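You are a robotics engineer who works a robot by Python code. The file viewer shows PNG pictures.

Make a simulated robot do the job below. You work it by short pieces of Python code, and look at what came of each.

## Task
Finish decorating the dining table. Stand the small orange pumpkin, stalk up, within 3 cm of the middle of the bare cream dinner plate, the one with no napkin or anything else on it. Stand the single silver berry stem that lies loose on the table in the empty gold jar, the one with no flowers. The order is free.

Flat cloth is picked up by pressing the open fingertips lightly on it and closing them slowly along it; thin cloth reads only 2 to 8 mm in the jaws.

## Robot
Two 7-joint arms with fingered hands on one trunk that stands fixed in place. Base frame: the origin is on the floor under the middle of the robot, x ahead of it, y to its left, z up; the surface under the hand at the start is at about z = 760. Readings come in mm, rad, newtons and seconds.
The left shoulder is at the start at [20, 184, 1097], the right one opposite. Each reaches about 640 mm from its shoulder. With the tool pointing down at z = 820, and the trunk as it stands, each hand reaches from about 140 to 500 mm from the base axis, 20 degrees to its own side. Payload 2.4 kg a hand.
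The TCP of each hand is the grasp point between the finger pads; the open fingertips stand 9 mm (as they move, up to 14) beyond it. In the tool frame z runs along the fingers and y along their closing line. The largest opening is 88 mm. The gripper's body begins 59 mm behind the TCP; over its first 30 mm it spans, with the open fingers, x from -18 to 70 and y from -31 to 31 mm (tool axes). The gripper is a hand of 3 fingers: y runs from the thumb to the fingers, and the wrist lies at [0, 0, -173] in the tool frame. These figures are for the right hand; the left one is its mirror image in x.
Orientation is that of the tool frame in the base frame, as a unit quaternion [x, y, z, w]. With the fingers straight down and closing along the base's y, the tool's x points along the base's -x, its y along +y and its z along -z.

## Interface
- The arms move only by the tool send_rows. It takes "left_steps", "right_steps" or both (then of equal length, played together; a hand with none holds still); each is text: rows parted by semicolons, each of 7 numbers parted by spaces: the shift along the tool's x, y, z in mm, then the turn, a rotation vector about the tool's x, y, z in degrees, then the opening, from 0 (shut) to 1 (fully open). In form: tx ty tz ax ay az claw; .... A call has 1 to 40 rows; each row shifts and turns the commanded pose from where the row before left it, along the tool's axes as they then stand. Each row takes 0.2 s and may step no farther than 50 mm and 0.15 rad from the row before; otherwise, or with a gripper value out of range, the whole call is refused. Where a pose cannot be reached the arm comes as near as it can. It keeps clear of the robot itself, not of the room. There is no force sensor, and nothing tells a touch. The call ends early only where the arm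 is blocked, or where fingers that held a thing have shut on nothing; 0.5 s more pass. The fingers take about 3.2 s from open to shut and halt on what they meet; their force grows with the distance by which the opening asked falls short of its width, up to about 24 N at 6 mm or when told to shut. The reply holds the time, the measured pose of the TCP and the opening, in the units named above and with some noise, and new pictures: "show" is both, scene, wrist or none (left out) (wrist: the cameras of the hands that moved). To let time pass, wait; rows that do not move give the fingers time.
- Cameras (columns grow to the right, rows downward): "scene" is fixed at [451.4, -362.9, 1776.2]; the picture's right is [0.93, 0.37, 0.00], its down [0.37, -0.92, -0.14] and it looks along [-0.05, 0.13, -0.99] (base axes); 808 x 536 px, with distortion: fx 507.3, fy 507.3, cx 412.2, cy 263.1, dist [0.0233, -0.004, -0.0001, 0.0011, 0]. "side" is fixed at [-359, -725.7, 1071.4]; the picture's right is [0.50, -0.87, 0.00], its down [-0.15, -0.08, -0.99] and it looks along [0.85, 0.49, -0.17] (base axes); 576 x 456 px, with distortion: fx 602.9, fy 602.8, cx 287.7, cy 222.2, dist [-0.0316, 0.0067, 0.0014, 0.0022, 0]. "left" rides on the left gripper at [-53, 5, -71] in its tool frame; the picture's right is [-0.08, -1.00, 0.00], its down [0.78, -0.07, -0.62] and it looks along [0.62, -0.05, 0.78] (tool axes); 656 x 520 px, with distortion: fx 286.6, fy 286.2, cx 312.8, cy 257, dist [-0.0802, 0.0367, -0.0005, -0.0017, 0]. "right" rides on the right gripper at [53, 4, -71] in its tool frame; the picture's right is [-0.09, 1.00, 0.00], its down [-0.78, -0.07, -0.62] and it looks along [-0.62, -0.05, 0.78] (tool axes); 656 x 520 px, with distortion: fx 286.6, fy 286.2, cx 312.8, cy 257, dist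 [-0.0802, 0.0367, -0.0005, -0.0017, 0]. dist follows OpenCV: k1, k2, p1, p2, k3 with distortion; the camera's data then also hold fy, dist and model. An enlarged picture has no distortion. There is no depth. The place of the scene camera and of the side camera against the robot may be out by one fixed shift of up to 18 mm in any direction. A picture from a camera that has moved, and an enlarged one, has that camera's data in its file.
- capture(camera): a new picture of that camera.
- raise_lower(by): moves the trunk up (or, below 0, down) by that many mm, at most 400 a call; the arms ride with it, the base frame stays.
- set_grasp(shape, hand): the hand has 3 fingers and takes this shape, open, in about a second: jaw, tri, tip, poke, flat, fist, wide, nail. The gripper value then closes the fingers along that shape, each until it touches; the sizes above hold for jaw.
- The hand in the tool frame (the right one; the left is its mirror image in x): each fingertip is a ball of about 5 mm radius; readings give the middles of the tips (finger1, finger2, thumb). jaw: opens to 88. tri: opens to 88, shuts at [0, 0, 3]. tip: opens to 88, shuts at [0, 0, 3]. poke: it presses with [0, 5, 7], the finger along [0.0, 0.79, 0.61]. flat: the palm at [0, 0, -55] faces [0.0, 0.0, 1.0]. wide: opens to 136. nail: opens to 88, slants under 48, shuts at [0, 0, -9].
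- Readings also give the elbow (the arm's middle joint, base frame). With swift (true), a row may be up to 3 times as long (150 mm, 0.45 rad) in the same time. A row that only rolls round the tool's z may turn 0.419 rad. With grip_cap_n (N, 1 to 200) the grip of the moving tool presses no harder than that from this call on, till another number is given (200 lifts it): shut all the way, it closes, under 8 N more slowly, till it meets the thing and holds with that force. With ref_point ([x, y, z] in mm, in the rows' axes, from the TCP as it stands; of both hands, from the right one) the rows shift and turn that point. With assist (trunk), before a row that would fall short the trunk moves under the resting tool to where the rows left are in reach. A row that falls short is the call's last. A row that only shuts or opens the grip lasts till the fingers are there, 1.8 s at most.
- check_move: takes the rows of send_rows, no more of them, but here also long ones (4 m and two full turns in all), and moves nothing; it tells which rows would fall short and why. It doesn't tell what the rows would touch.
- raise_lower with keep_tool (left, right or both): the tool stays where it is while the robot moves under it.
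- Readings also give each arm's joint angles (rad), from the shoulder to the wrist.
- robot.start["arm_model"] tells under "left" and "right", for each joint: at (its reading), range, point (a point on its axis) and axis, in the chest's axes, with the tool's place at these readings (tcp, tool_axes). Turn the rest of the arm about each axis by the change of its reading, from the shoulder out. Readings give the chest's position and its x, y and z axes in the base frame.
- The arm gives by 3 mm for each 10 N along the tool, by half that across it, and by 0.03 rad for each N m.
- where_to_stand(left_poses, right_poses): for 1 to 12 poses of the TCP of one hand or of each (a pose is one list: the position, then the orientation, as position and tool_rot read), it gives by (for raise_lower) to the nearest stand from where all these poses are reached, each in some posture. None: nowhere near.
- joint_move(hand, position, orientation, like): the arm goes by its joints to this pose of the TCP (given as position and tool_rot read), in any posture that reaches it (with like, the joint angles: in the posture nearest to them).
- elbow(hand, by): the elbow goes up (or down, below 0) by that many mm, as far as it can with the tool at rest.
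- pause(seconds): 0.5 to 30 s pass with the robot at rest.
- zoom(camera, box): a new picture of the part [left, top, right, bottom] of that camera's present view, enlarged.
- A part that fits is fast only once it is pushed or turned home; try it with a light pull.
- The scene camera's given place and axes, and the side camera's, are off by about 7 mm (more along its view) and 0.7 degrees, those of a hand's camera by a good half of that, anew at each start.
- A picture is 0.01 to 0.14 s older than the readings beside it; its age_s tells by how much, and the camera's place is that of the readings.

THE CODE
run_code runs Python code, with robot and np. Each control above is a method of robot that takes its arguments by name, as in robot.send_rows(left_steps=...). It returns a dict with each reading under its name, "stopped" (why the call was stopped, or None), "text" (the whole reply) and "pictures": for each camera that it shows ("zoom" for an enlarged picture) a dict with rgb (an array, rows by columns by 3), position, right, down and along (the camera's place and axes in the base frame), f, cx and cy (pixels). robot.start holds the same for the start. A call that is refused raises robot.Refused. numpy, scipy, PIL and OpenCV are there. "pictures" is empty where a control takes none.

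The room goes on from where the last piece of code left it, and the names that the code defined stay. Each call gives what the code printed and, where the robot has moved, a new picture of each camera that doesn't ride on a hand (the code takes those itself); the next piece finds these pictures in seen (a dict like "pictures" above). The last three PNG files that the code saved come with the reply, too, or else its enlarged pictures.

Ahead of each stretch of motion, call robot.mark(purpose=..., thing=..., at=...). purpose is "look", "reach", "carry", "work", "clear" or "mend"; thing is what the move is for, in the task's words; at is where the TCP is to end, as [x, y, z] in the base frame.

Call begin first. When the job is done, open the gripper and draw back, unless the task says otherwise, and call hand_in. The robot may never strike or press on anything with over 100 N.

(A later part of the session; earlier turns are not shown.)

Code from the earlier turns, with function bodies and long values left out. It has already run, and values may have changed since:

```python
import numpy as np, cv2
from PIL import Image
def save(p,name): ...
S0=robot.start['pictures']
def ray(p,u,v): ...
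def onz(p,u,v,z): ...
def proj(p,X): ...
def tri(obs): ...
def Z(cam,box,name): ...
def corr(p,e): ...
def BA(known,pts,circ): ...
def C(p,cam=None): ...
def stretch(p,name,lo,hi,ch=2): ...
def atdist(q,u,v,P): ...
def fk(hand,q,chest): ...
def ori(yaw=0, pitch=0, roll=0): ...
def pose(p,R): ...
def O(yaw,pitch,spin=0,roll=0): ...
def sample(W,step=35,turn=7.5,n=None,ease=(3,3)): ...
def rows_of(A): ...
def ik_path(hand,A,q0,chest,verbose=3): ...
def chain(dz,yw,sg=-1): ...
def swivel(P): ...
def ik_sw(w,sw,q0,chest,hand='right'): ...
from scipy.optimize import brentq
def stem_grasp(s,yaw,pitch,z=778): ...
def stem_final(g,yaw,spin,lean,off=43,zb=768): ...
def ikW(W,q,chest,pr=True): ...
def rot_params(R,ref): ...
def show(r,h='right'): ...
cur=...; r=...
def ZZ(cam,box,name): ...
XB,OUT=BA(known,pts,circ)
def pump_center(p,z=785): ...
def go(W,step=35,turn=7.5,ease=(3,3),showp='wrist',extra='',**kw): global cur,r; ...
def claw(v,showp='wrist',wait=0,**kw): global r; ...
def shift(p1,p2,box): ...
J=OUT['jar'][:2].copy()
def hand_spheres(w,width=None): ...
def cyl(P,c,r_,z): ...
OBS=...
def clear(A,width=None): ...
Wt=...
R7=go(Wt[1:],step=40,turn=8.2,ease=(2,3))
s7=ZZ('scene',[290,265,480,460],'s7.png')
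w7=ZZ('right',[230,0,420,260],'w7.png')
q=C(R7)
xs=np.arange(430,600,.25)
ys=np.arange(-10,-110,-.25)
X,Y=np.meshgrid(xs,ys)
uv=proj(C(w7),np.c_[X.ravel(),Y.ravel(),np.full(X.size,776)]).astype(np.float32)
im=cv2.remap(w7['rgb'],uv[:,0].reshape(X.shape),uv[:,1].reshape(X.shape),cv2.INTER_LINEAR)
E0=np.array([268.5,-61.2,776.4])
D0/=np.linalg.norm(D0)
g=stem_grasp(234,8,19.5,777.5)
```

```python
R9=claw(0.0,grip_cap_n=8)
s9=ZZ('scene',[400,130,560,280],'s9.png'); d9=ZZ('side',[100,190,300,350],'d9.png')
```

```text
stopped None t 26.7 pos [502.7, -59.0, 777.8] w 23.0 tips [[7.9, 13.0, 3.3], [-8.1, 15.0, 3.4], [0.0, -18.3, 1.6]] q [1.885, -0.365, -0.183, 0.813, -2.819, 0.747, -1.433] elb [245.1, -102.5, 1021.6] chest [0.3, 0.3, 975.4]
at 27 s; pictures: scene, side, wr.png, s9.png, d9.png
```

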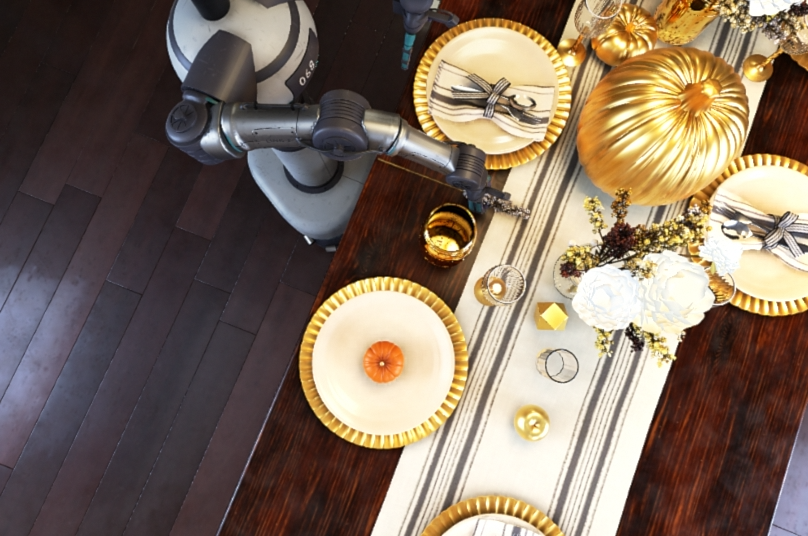

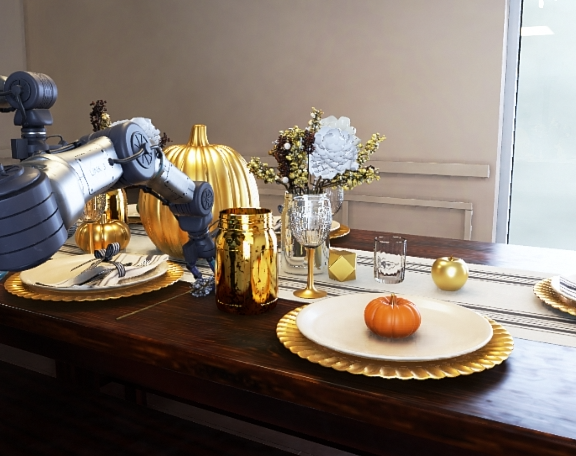

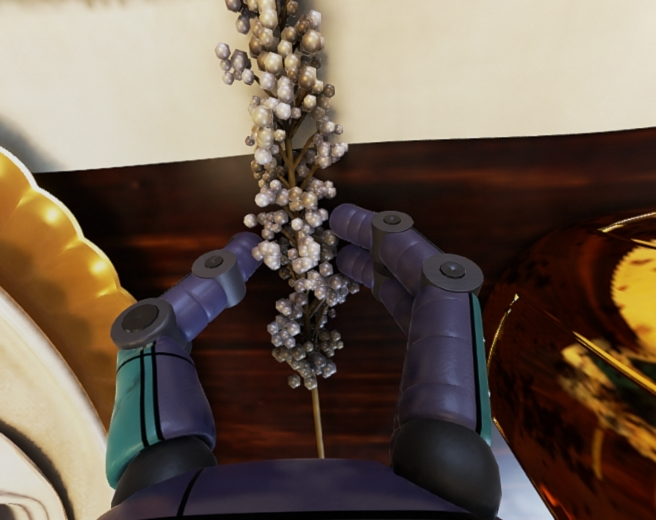

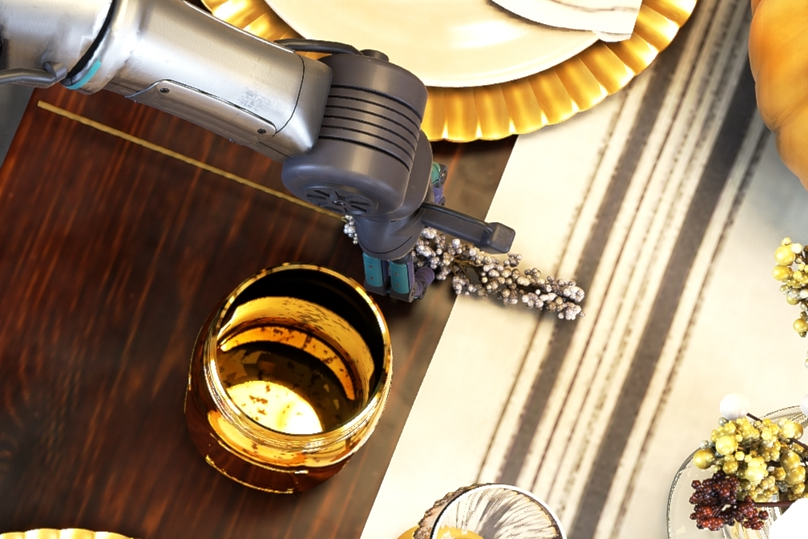

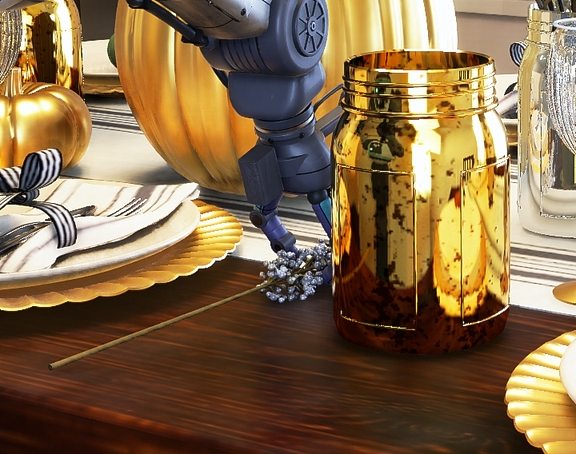

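```python
robot.mark(purpose='carry',thing='silver berry stem',at=[506,-212,978])
R10=go([np.r_[g[:6]+[-2,2,55,0,0.5,0],0]],step=22,ease=(3,2))
s10=ZZ('scene',[350,110,560,280],'s10.png'); d10=ZZ('side',[90,160,310,335],'d10.png')
```

```text
stopped None t 28.1 pos [500.6, -58.5, 831.3] w 22.5 tips [[7.9, 13.0, 3.3], [-8.1, 14.5, 3.5], [0.0, -18.3, 1.6]] q [2.046, -0.374, -0.168, 0.878, -2.789, 0.834, -1.452] elb [229.3, -98.5, 1054.2] chest [0.3, 0.3, 975.4]
rows 5 err [ 0.1 -0.5 -1.2] [-0.2 -0.1 -0.3]
at 28 s; pictures: scene, side, wr.png, s10.png, d10.png
```

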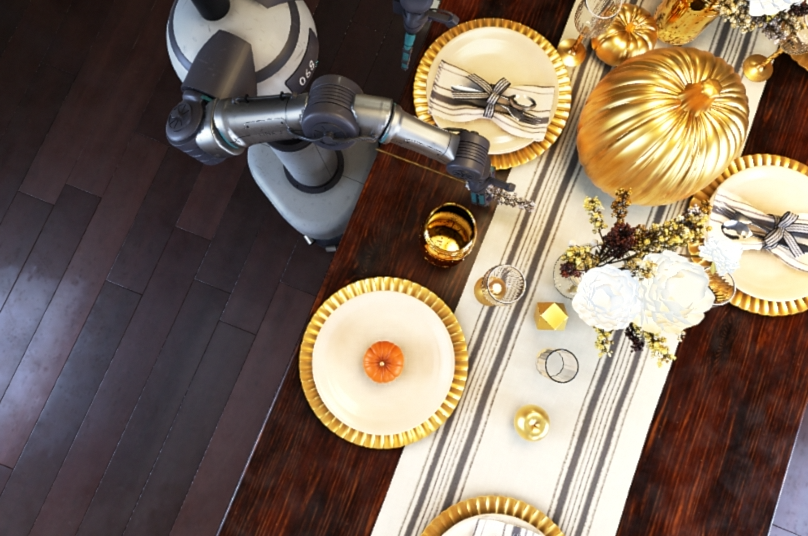

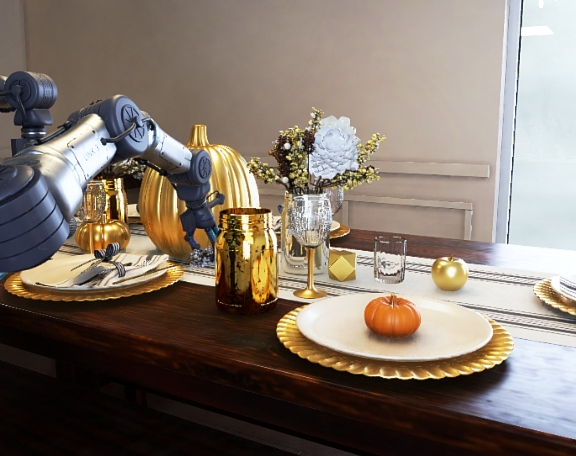

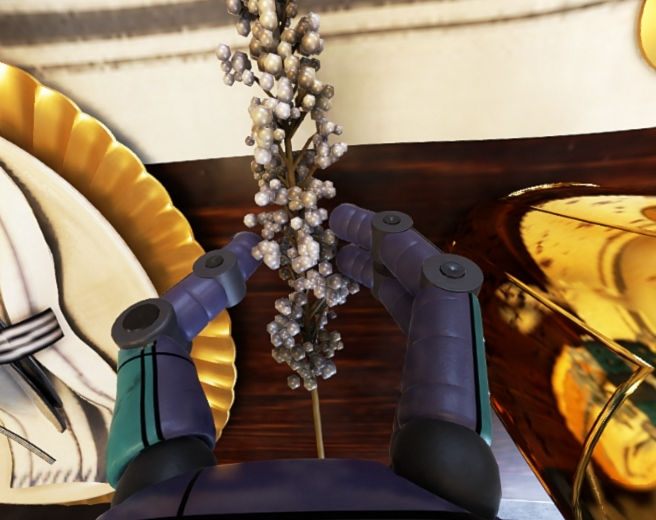

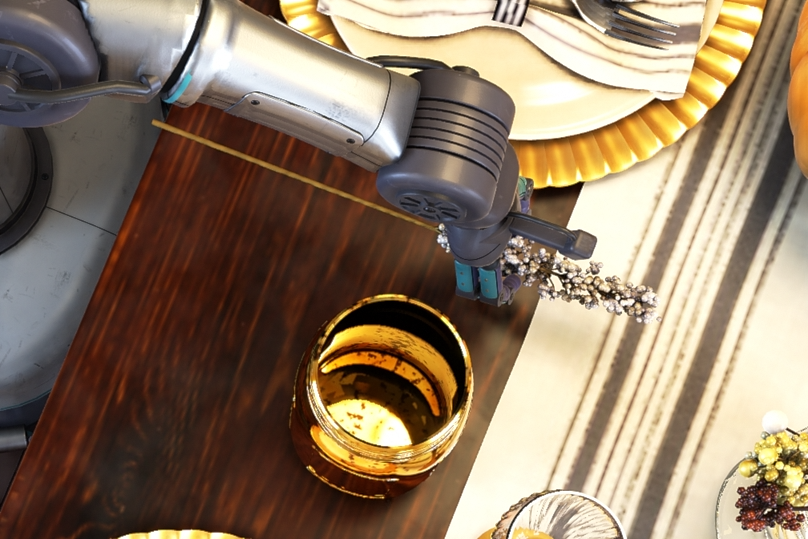

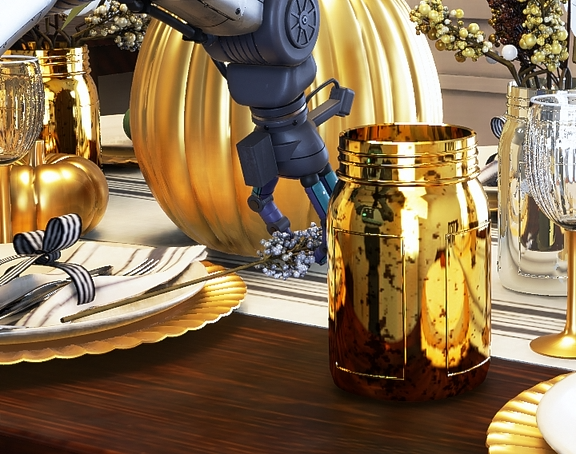

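```python
Ee,res=tri([(C(s10),152.5,122),(C(d10),62,320)]); print(Ee,res)
Jn=tri([(C(R10),315,390),(C(d10),258,262),(C(s10),437,228)]); print(Jn)
Tp=onz(C(s10),658,305,Ee[2]+2); print(Tp)
Rc=O(*cur[3:6]); pm=np.array(r['right_position'])
ET=Rc.inv().apply(Ee-pm); DT=Rc.inv().apply((Tp-Ee)/np.linalg.norm(Tp-Ee)); print(ET,DT*100)
def at_end(B,yaw,pit,spin): return np.r_[np.array(B)-O(yaw,pit,spin).apply(ET),yaw,pit,spin,0]
def final(yaw,spin,lean,off,zb):
    pit=brentq(lambda p:O(yaw,p,spin).apply(DT)[2]-np.cos(np.radians(lean)),50,105)
    d=O(yaw,pit,spin).apply(DT); u=d[:2]/np.linalg.norm(d[:2]); return at_end(np.r_[J-off*u,zb],yaw,pit,spin),u
def stem_clear(A):
    for k,f in OBS.items():
        m=min((f(w[:3]+O(*w[3:6]).apply(ET+s*DT))-(2 if s<184 else 16),s,i) for i,w in enumerate(A) for s in range(0,330,10)); print('stem-%s %.0f (%s,%d)'%(k,*m),end='; ')
    print()
fin,u=final(-24,-172,25,36,769); print(fin,u*100)
top=at_end(np.r_[J-6*u,944],-11,fin[4]-1,-172); print(top)
Wk=[[503,-66,980,14,38,-169,0],[518,-115,1115,8,66,-170,0],at_end([447,-150,950],-7,fin[4]-3,-171.5),top]
A=sample([cur]+Wk,step=35,turn=6.5,ease=(3,4)); print(len(A)); clear(A,23); stem_clear(A); clear([fin],56)
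for w in A: print(w[:6],w[:3]+O(*w[3:6]).apply(ET))
Aall=np.r_[A,sample([top,fin],step=22)[1:],sample([fin,fin+[-80,36,30,0,0,0,0]])[1:]]
print(len(Aall),robot.check_move(right_steps=rows_of(Aall))['text'])
```

```text
[265.5 -60.2 833. ] [array([-0. ,  0.1,  0. ]), array([ 0. , -0.1, -0. ])]
(array([448.3, -56.3, 830.5]), [array([-2.3, -1. ,  2. ]), array([-1.2,  0.7, -2.1]), array([3.5, 0.3, 0.1])])
[593.1 -51.6 835. ]
[-220.6    0.3  -81.3] [94.2 -2.1 33.4]
[ 508.9 -216.7  980.3  -24.    85.4 -172.     0. ] [ 77.5 -63.1]
[ 549.1 -217.1 1153.5  -11.    84.4 -172.     0. ]
17
jar 27 (palm,0); wine 114 (cam,0); pumpkin 311 (finger,0); flowers 71 (finger,14); table 58 (finger,0); 
stem-jar 17 (0,16); stem-wine 92 (40,16); stem-pumpkin 258 (0,16); stem-flowers 35 (320,5); stem-table 59 (190,0); 
jar 14 (box,0); wine 47 (finger,0); pumpkin 210 (finger,0); flowers 88 (finger,0); table 179 (box,0); 
[ 500.5  -58.   832.5    8.    20.  -171.8] [265.4 -59.7 834.2]
[ 500.5  -58.   843.6    8.8   21.  -171.5] [265.5 -61.8 841.3]
[ 500.6  -58.5  865.9   10.3   23.2 -170.9] [265.9 -65.8 854.8]
[ 501.1  -59.8  899.2   12.1   26.9 -170. ] [267.7 -71.  873.4]
[ 501.7  -61.9  932.5   13.3   31.1 -169.4] [270.9 -75.1 890.1]
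[ 502.6  -64.6  965.8   13.9   35.8 -169. ] [275.9 -78.  904.9]
[ 503.8  -68.6  998.9   13.9   41.1 -169. ] [283.4 -80.1 917.8]
[ 505.9  -76.  1031.4   13.1   46.9 -169.2] [294.6 -83.  928.6]
[ 508.8  -86.  1062.    11.9   53.  -169.4] [309.3 -86.8 937.7]
[ 512.5  -97.9 1089.1   10.3   59.  -169.6] [327.  -91.8 944.8]
[ 517.1 -112.2 1111.7    8.4   65.  -169.9] [347.7 -98.5 949.2]
[ 525.5 -130.  1129.     5.5   70.5 -170.3] [ 373.4 -107.7  951.1]
[ 537.7 -151.1 1143.1    1.6   75.3 -170.7] [ 403.  -119.2  953.1]
[ 548.1 -174.7 1152.7   -3.1   79.5 -171.1] [ 430.6 -134.5  953.2]
[ 551.6 -194.5 1155.6   -6.8   82.3 -171.5] [ 446.5 -149.3  950.2]
[ 550.4 -209.3 1154.6   -9.6   83.8 -171.8] [ 452.6 -161.3  946.3]
[ 549.1 -217.1 1153.5  -11.    84.4 -172. ] [ 454.6 -167.8  944. ]
33 every row is in reach
right fingertips at the last pose, as now bent (base frame): [[426.0, -195.0, 1016.0], [426.0, -193.0, 1000.0], [439.0, -164.0, 1013.0]]
at 28 s; pictures: scene, side
```

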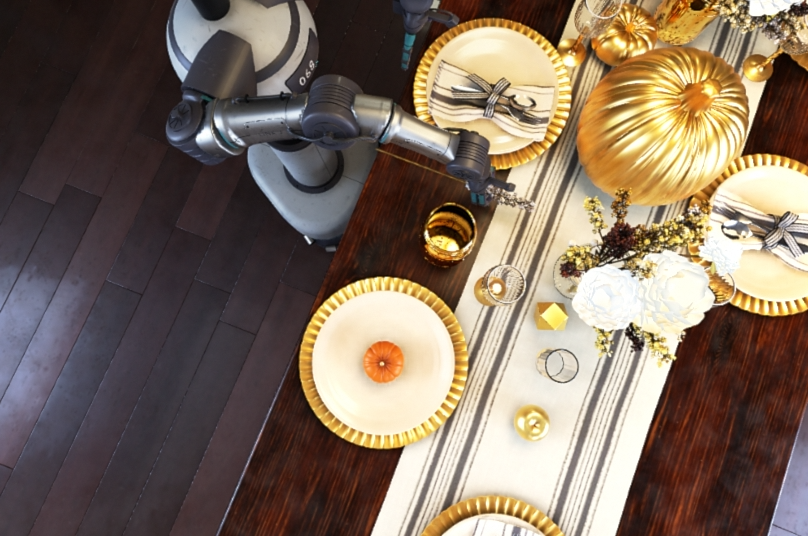

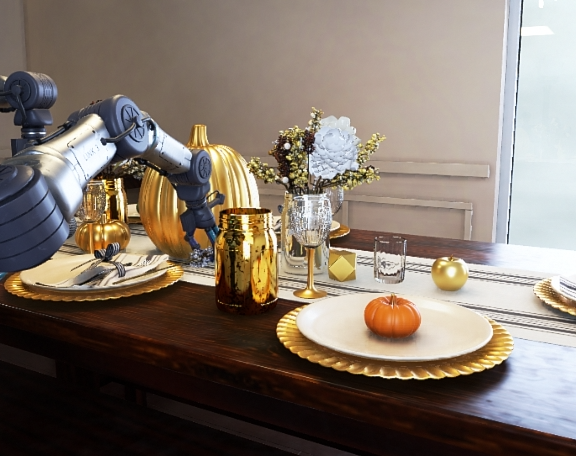

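```python
robot.mark(purpose='carry',thing='silver berry stem',at=[float(v) for v in fin[:3].round()])
R11=go(Wk,step=35,turn=6.5,ease=(3,4))
s11=ZZ('scene',[390,150,620,320],'s11.png'); d11=ZZ('side',[160,0,400,240],'d11.png')
Ep=cur[:3]+O(*cur[3:6]).apply(ET); print(proj(C(d11),Ep),proj(C(s11),Ep),shift(R10,R11,(255,150,345,380)))
```

```text
stopped None t 31.6 pos [548.4, -216.4, 1152.8] w 22.5 tips [[7.9, 13.0, 3.3], [-8.1, 14.5, 3.5], [0.0, -18.3, 1.6]] q [2.62, -0.173, -0.267, 1.211, -2.433, -0.019, -1.861] elb [159.8, -150.9, 1168.3] chest [0.3, 0.2, 976.0]
rows 16 err [-0.7  0.7 -0.7] [-0.   0.1 -0.2]
[[219.1 378.2]] [[230.2 232. ]] (-0.26, -2.17, 0.21)
at 32 s; pictures: scene, side, wr.png, s11.png, d11.png
```

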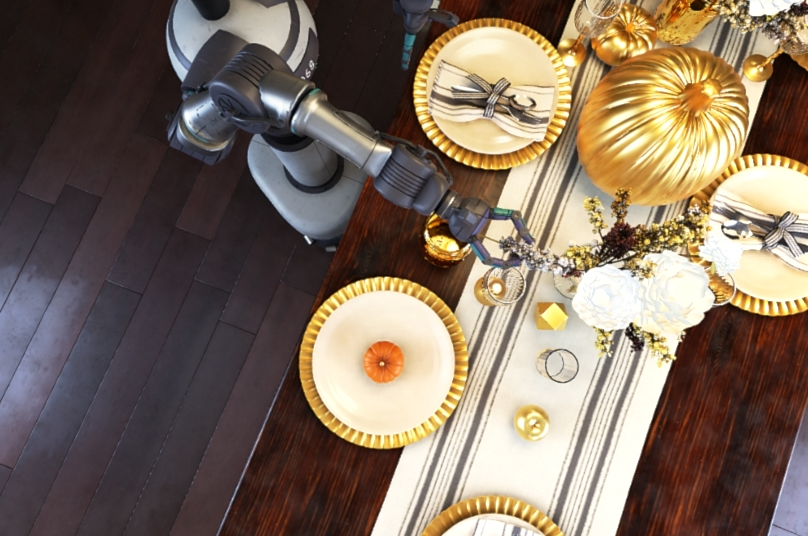

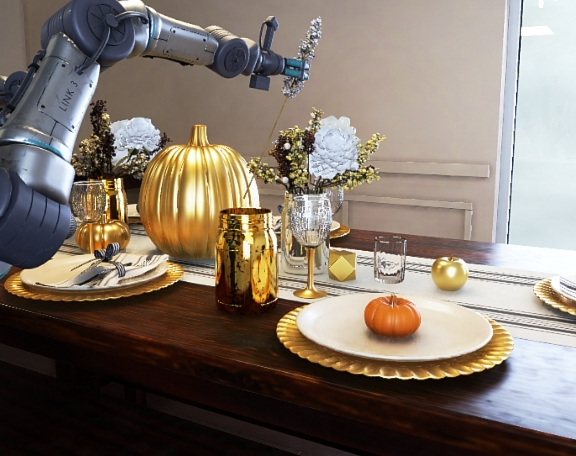

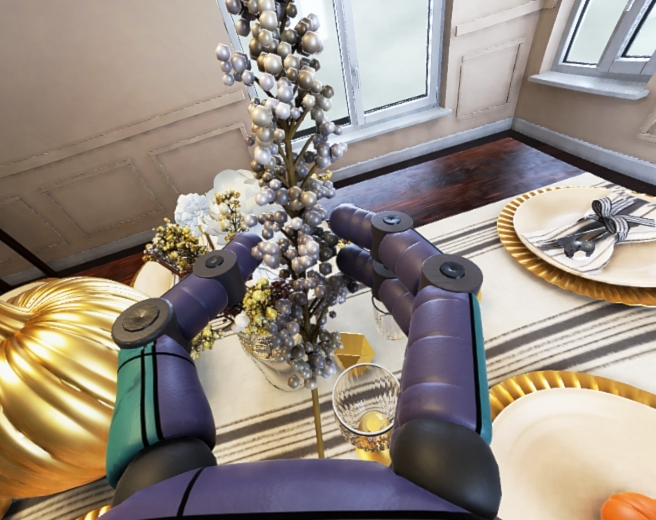

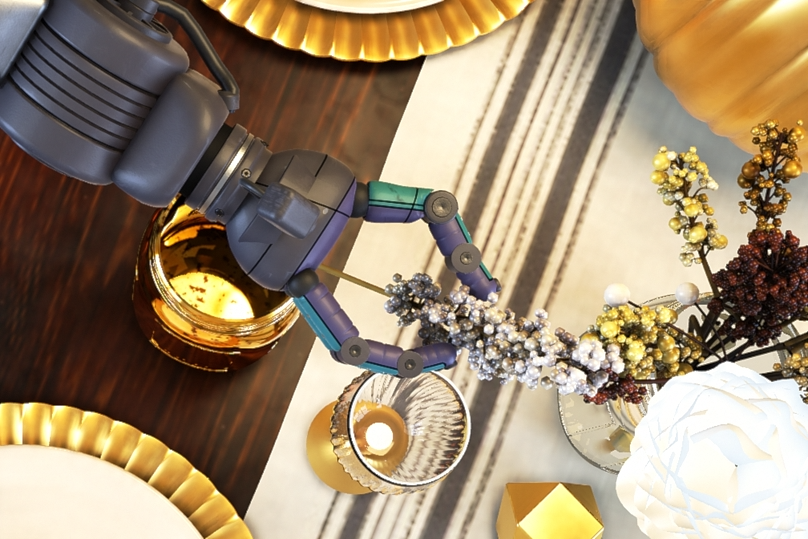

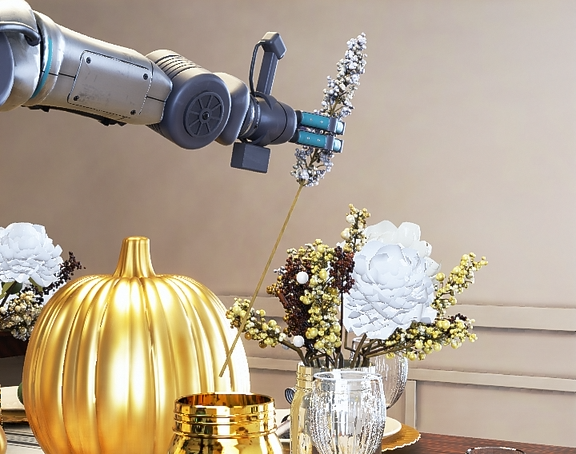

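```python
Rc=O(*cur[3:6])
def tool_plane(q,u_,v_,y):
    o,d=ray(q,u_,v_); o=Rc.inv().apply(o-cur[:3]); d=Rc.inv().apply(d); return o+d*(y-o[1])/d[1]
for uv in [(231,167),(267,173),(234,143),(270,149)]: print(tool_plane(C(d11),*uv,8))
print(final(-24,-172,25,36,772))
fin,u=final(-24,-172,25,36,772)
A=sample([cur,fin],step=24,turn=5,ease=(3,5)); clear(A,23)
for w in A:
    R=O(*w[3:6]);e=w[:3]+R.apply(ET);d=R.apply(DT);x=e+d*(925-e[2])/d[2]; print(e,'end r %.0f rim r %.0f'%(np.linalg.norm(e[:2]-J),np.linalg.norm(x[:2]-J)))
print(robot.check_move(right_steps=rows_of(A))['text'])
ik_path('right',A,r['right_joint angles'],np.array(r['chest position']));
```

```text
[ -42.6    8.  -114.5]
[-41.8   8.  -71.4]
[ -23.5    8.  -115.4]
[-22.    8.  -72.6]
(array([ 508.9, -216.7,  983.3,  -24. ,   85.4, -172. ,    0. ]), array([ 0.8, -0.6]))
jar 17 (box,11); wine 44 (finger,11); pumpkin 226 (finger,11); flowers 67 (finger,2); table 182 (box,11); 
[ 454.6 -167.8  944. ] end r 6 rim r 15
[ 453.5 -166.9  936.8] end r 7 rim r 13
[ 451.4 -165.2  922.5] end r 10 rim r 9
[ 448.4 -162.6  901. ] end r 14 rim r 3
[ 445.4 -160.2  879.5] end r 18 rim r 5
[ 442.4 -157.8  858. ] end r 22 rim r 11
[ 439.6 -155.4  836.5] end r 25 rim r 17
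[ 436.8 -153.2  815. ] end r 29 rim r 23
[ 434.6 -151.4  797.8] end r 32 rim r 28
[ 432.9 -150.1  784.9] end r 34 rim r 32
[ 431.8 -149.3  776.3] end r 35 rim r 34
[ 431.3 -148.9  772. ] end r 36 rim r 35
every row is in reach
right fingertips at the last pose, as now bent (base frame): [[506.0, -231.0, 989.0], [505.0, -229.0, 973.0], [518.0, -200.0, 986.0]]
0 [ 549.1 -217.1 1153.5  -11.    84.4 -172. ] [2.62, -0.17, -0.27, 1.2, -2.43, -0.01, -1.86] err 0.0 elb [ 160.3 -149.9 1168.8] d 409
3 [ 539.  -217.  1111.   -14.2   84.7 -172. ] [2.64, -0.17, -0.17, 1.42, -2.48, -0.24, -1.83] err 0.0 elb [ 155.7 -148.4 1171.7] d 383
6 [ 524.  -216.8 1047.1  -19.1   85.  -172. ] [2.59, -0.2, -0.11, 1.64, -2.49, -0.53, -1.74] err 0.0 elb [ 164.2 -138.3 1163.3] d 353
9 [ 511.9 -216.7  996.   -23.    85.3 -172. ] [2.5, -0.25, -0.09, 1.74, -2.44, -0.72, -1.67] err 0.0 elb [ 179.4 -126.5 1147.1] d 337
11 [ 508.9 -216.7  983.3  -24.    85.4 -172. ] [2.47, -0.27, -0.09, 1.76, -2.43, -0.76, -1.65] err 0.0 elb [ 183.9 -123.5 1141.7] d 334
at 32 s; pictures: scene, side
```

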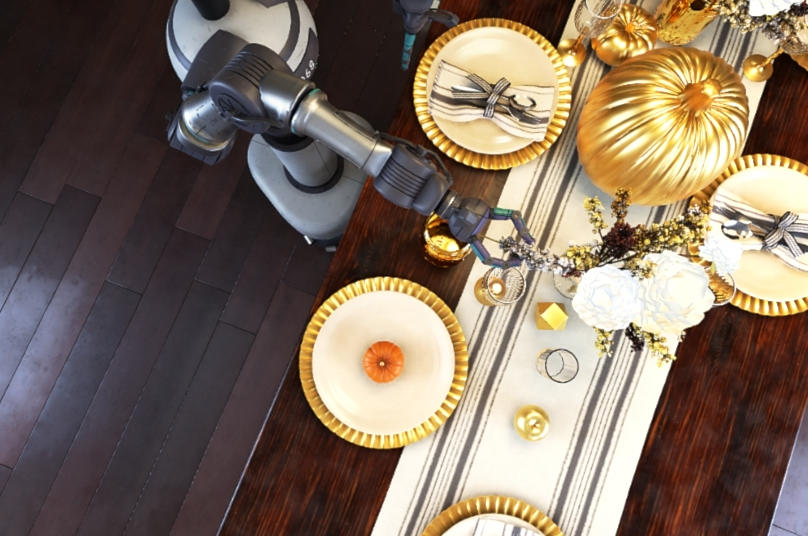

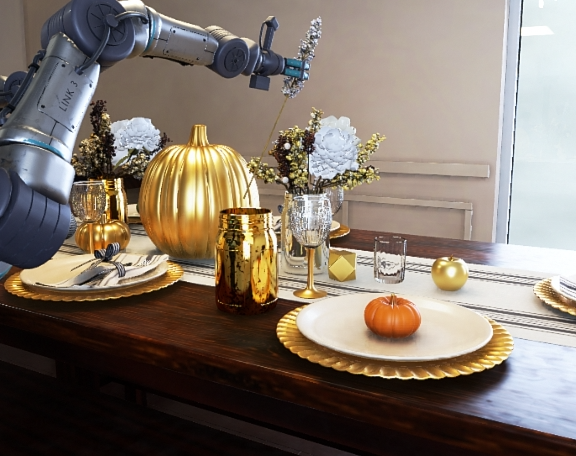

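```python
R12=go([fin],step=24,turn=5,ease=(3,5))
s12=ZZ('scene',[400,180,560,320],'s12.png'); d12=ZZ('side',[195,120,345,245],'d12.png')
```

```text
stopped None t 34.1 pos [508.2, -216.9, 983.0] w 22.5 tips [[7.9, 13.0, 3.3], [-8.1, 14.5, 3.5], [0.0, -18.3, 1.6]] q [2.477, -0.185, -0.012, 1.763, -2.421, -0.826, -1.749] elb [185.5, -140.2, 1144.8] chest [0.3, 0.4, 975.9]
rows 11 err [-0.7 -0.2 -0.3] [-0.3  0.  -0.1]
at 34 s; pictures: scene, side, wr.png, s12.png, d12.png
```

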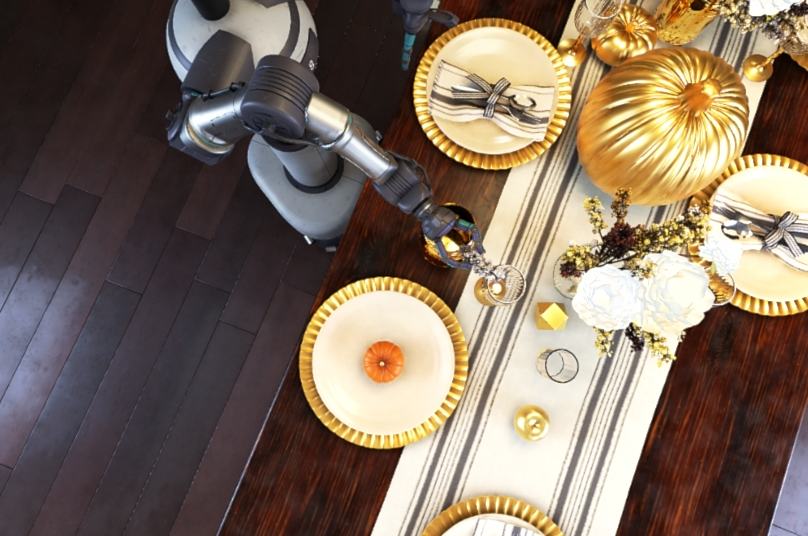

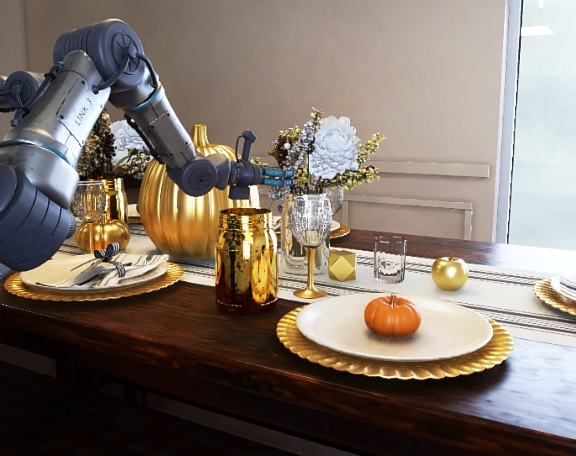

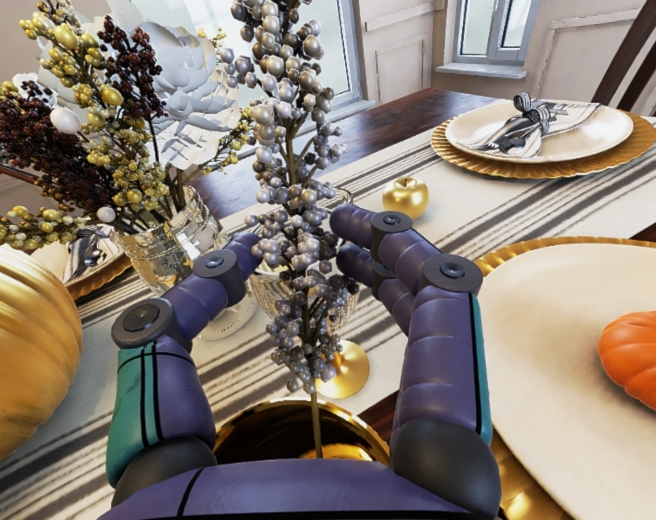

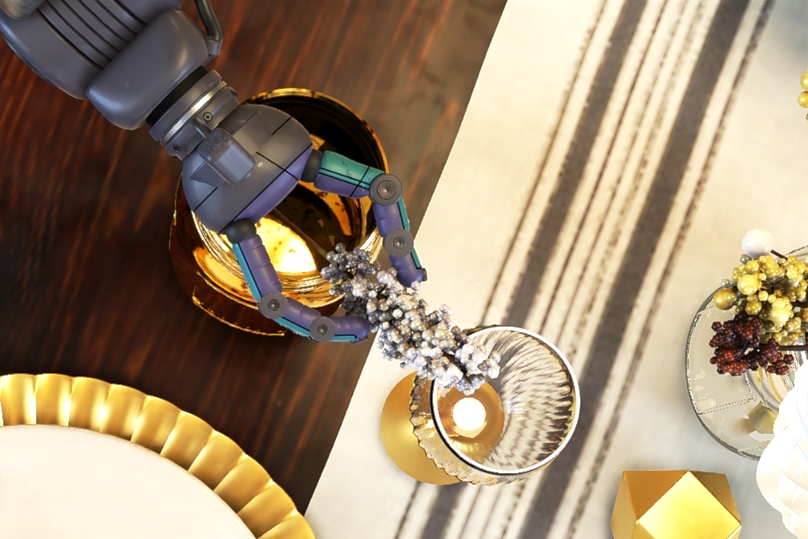

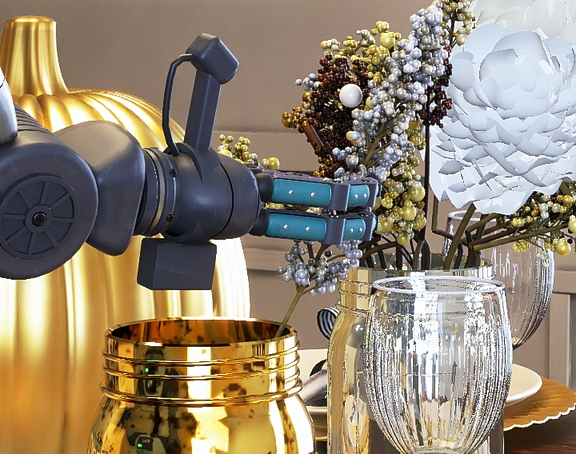

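```python
fin2,u=final(-24,-172,26,38,767); print(fin2)
R13=go([fin2],step=4,ease=(1,2)); save(R13,'R13.png')
robot.mark(purpose='clear',thing='silver berry stem',at=[420,-180,1030])
R14=claw(.45)
d14=ZZ('side',[195,120,345,245],'d14.png')
```

```text
[ 510.6 -217.2  976.5  -24.    84.4 -172.     0. ]
stopped None t 35.1 pos [510.3, -215.9, 976.7] w 22.4 tips [[7.9, 13.0, 3.3], [-8.1, 14.5, 3.5], [0.0, -18.3, 1.6]] q [2.459, -0.187, -0.014, 1.747, -2.414, -0.817, -1.752] elb [188.0, -141.9, 1142.6] chest [0.1, 0.3, 975.9]
rows 3 err [-0.3  1.3  0.2] [-0.2  0.2 -0.2]
stopped None t 36.9 pos [510.5, -216.7, 975.1] w 61.0 tips [[8.4, 36.2, 2.8], [-8.0, 36.1, 4.5], [0.7, -35.6, 3.4]] q [2.461, -0.183, -0.012, 1.751, -2.416, -0.812, -1.749] elb [186.8, -142.4, 1141.9] chest [0.3, 0.3, 975.9]
at 37 s; pictures: scene, side, R13.png, wr.png, d14.png
```

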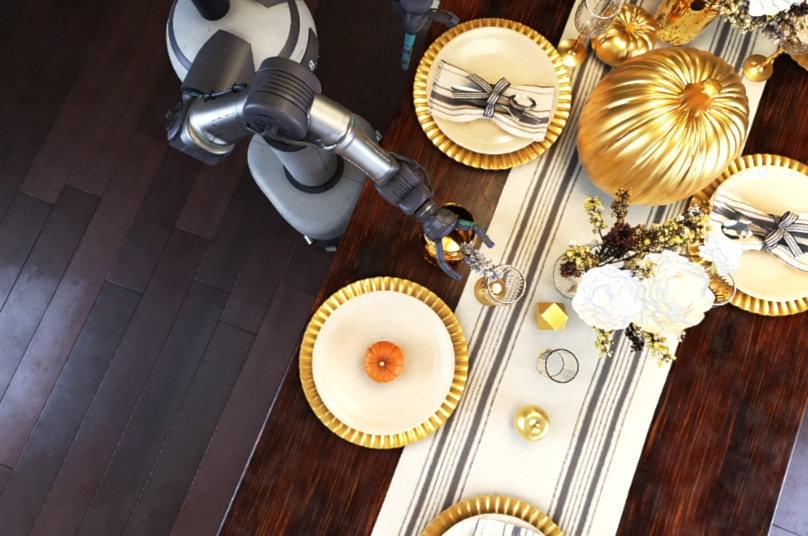

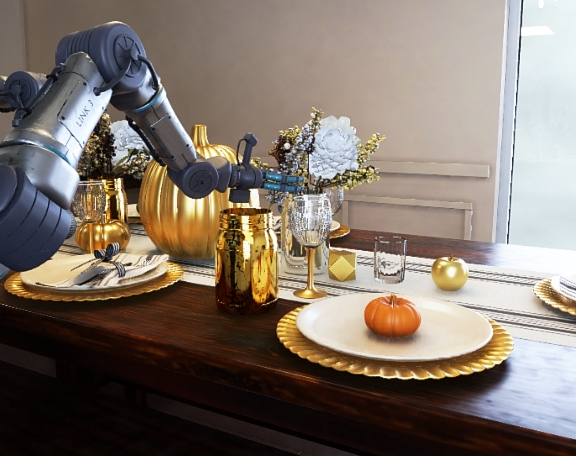

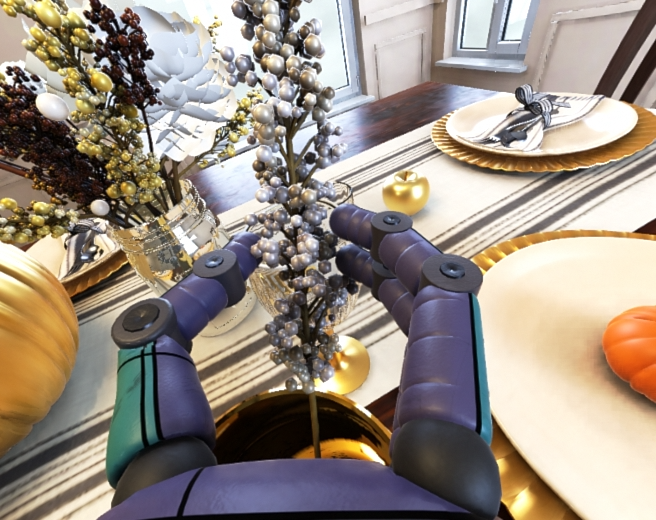

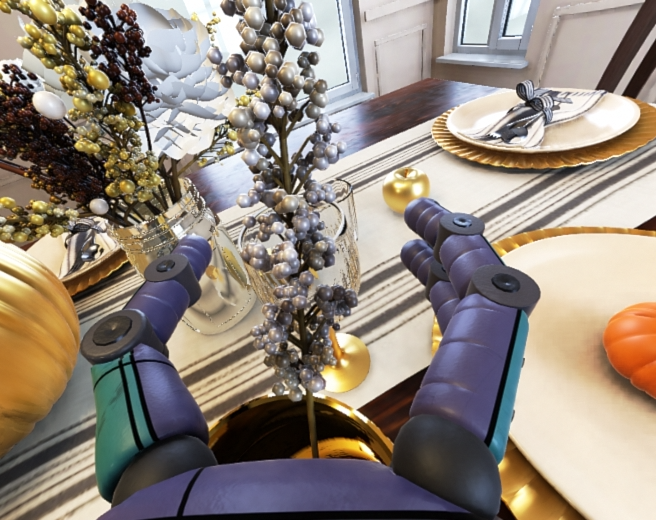

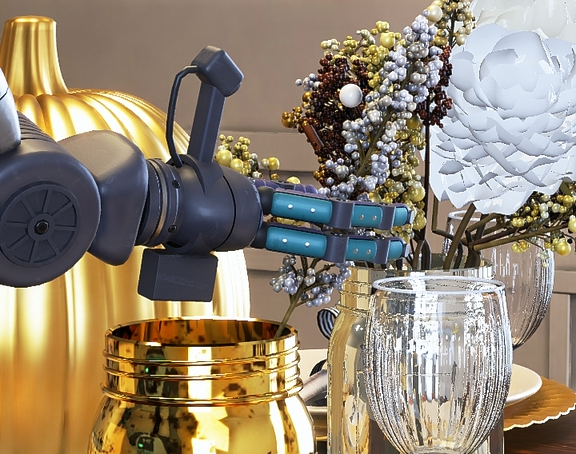

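```python
Wr=[[466,-197,997,-24,82,-172,.55],[408,-175,1020,-22,72,-172,.7]]
A=sample([cur]+Wr,step=26); clear(A)
robot.mark(purpose='clear',thing='silver berry stem',at=[408,-175,1020])
R15=go(Wr,step=26,ease=(3,3))
d15=ZZ('side',[190,110,500,380],'d15.png')
sN=robot.capture(camera='scene')['pictures']['scene']
df=np.abs(sN['rgb'].astype(int)-S0['scene']['rgb'].astype(int)).max(2)
Image.fromarray(np.clip(df*3,0,255).astype(np.uint8)).save('diff.png')
```

```text
jar 11 (box,0); wine 45 (finger,0); pumpkin 206 (finger,0); flowers 86 (finger,0); table 176 (box,0); 
stopped None t 38.8 pos [407.8, -175.4, 1019.6] w 89.2 tips [[7.6, 52.3, 1.6], [-8.7, 51.7, 1.8], [-0.2, -52.9, 0.4]] q [2.955, -0.002, 0.323, 2.155, -2.021, -0.778, -2.222] elb [91.2, -176.1, 1206.2] chest [-0.1, 0.2, 975.8]
rows 7 err [-0.2 -0.4 -0.4] [ 0.1  0.1 -0.1]
at 39 s; pictures: scene, side, wr.png, d15.png, diff.png
```

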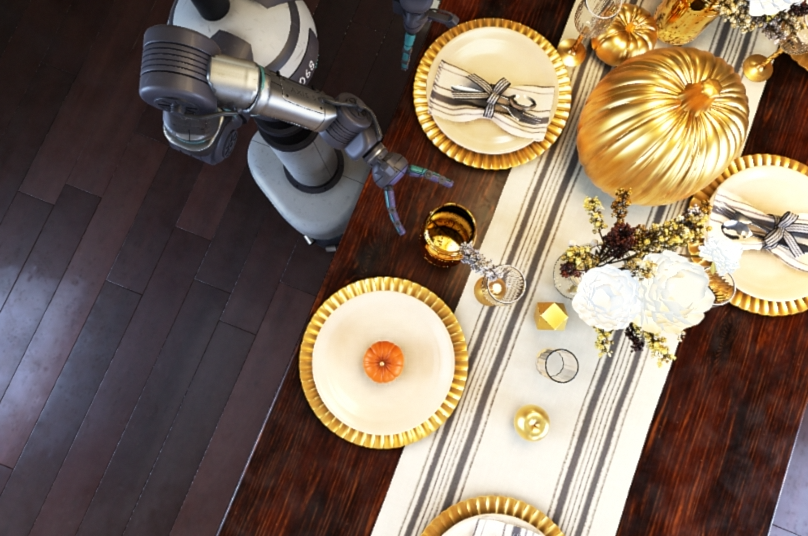

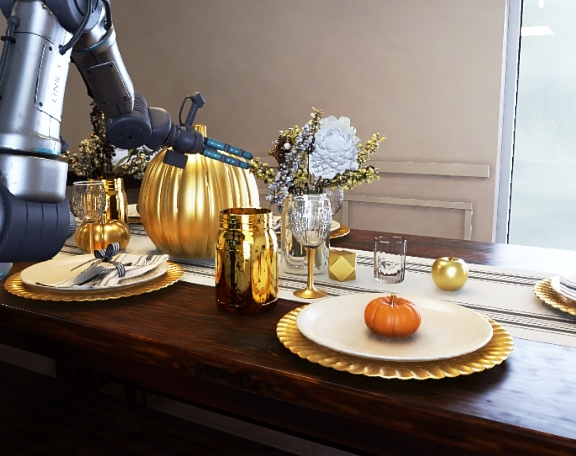

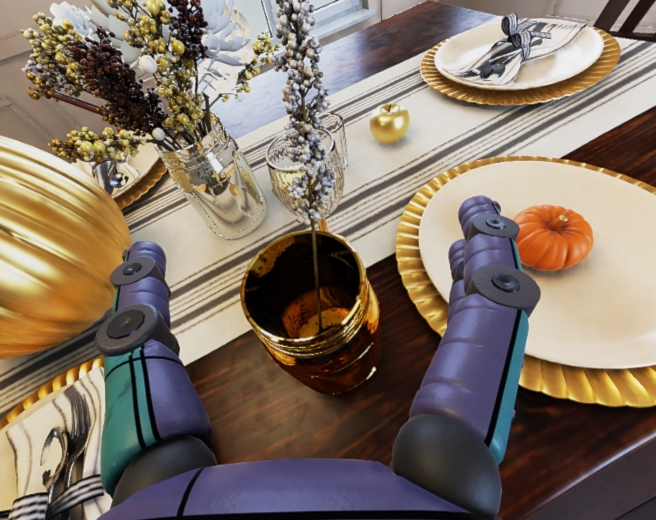

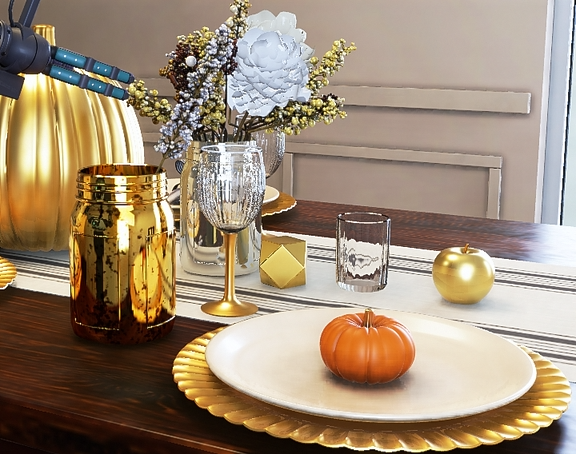

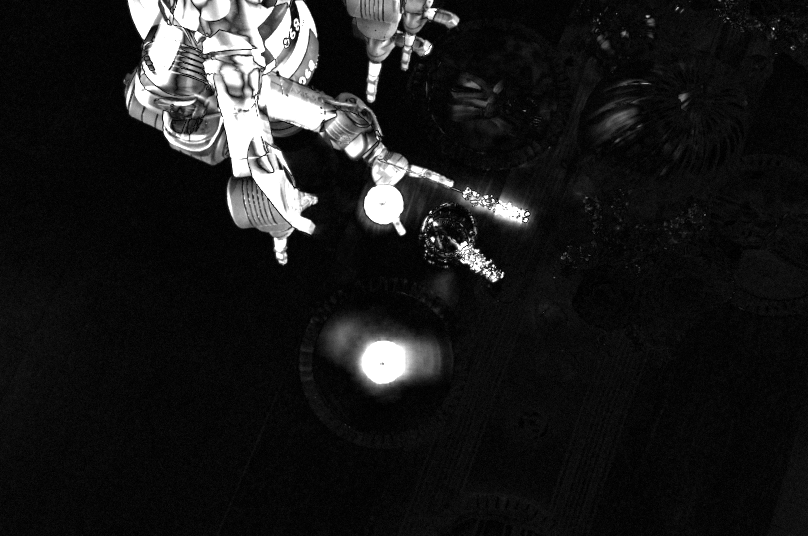

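Request:
hand_in()

```text
Handed in.
```

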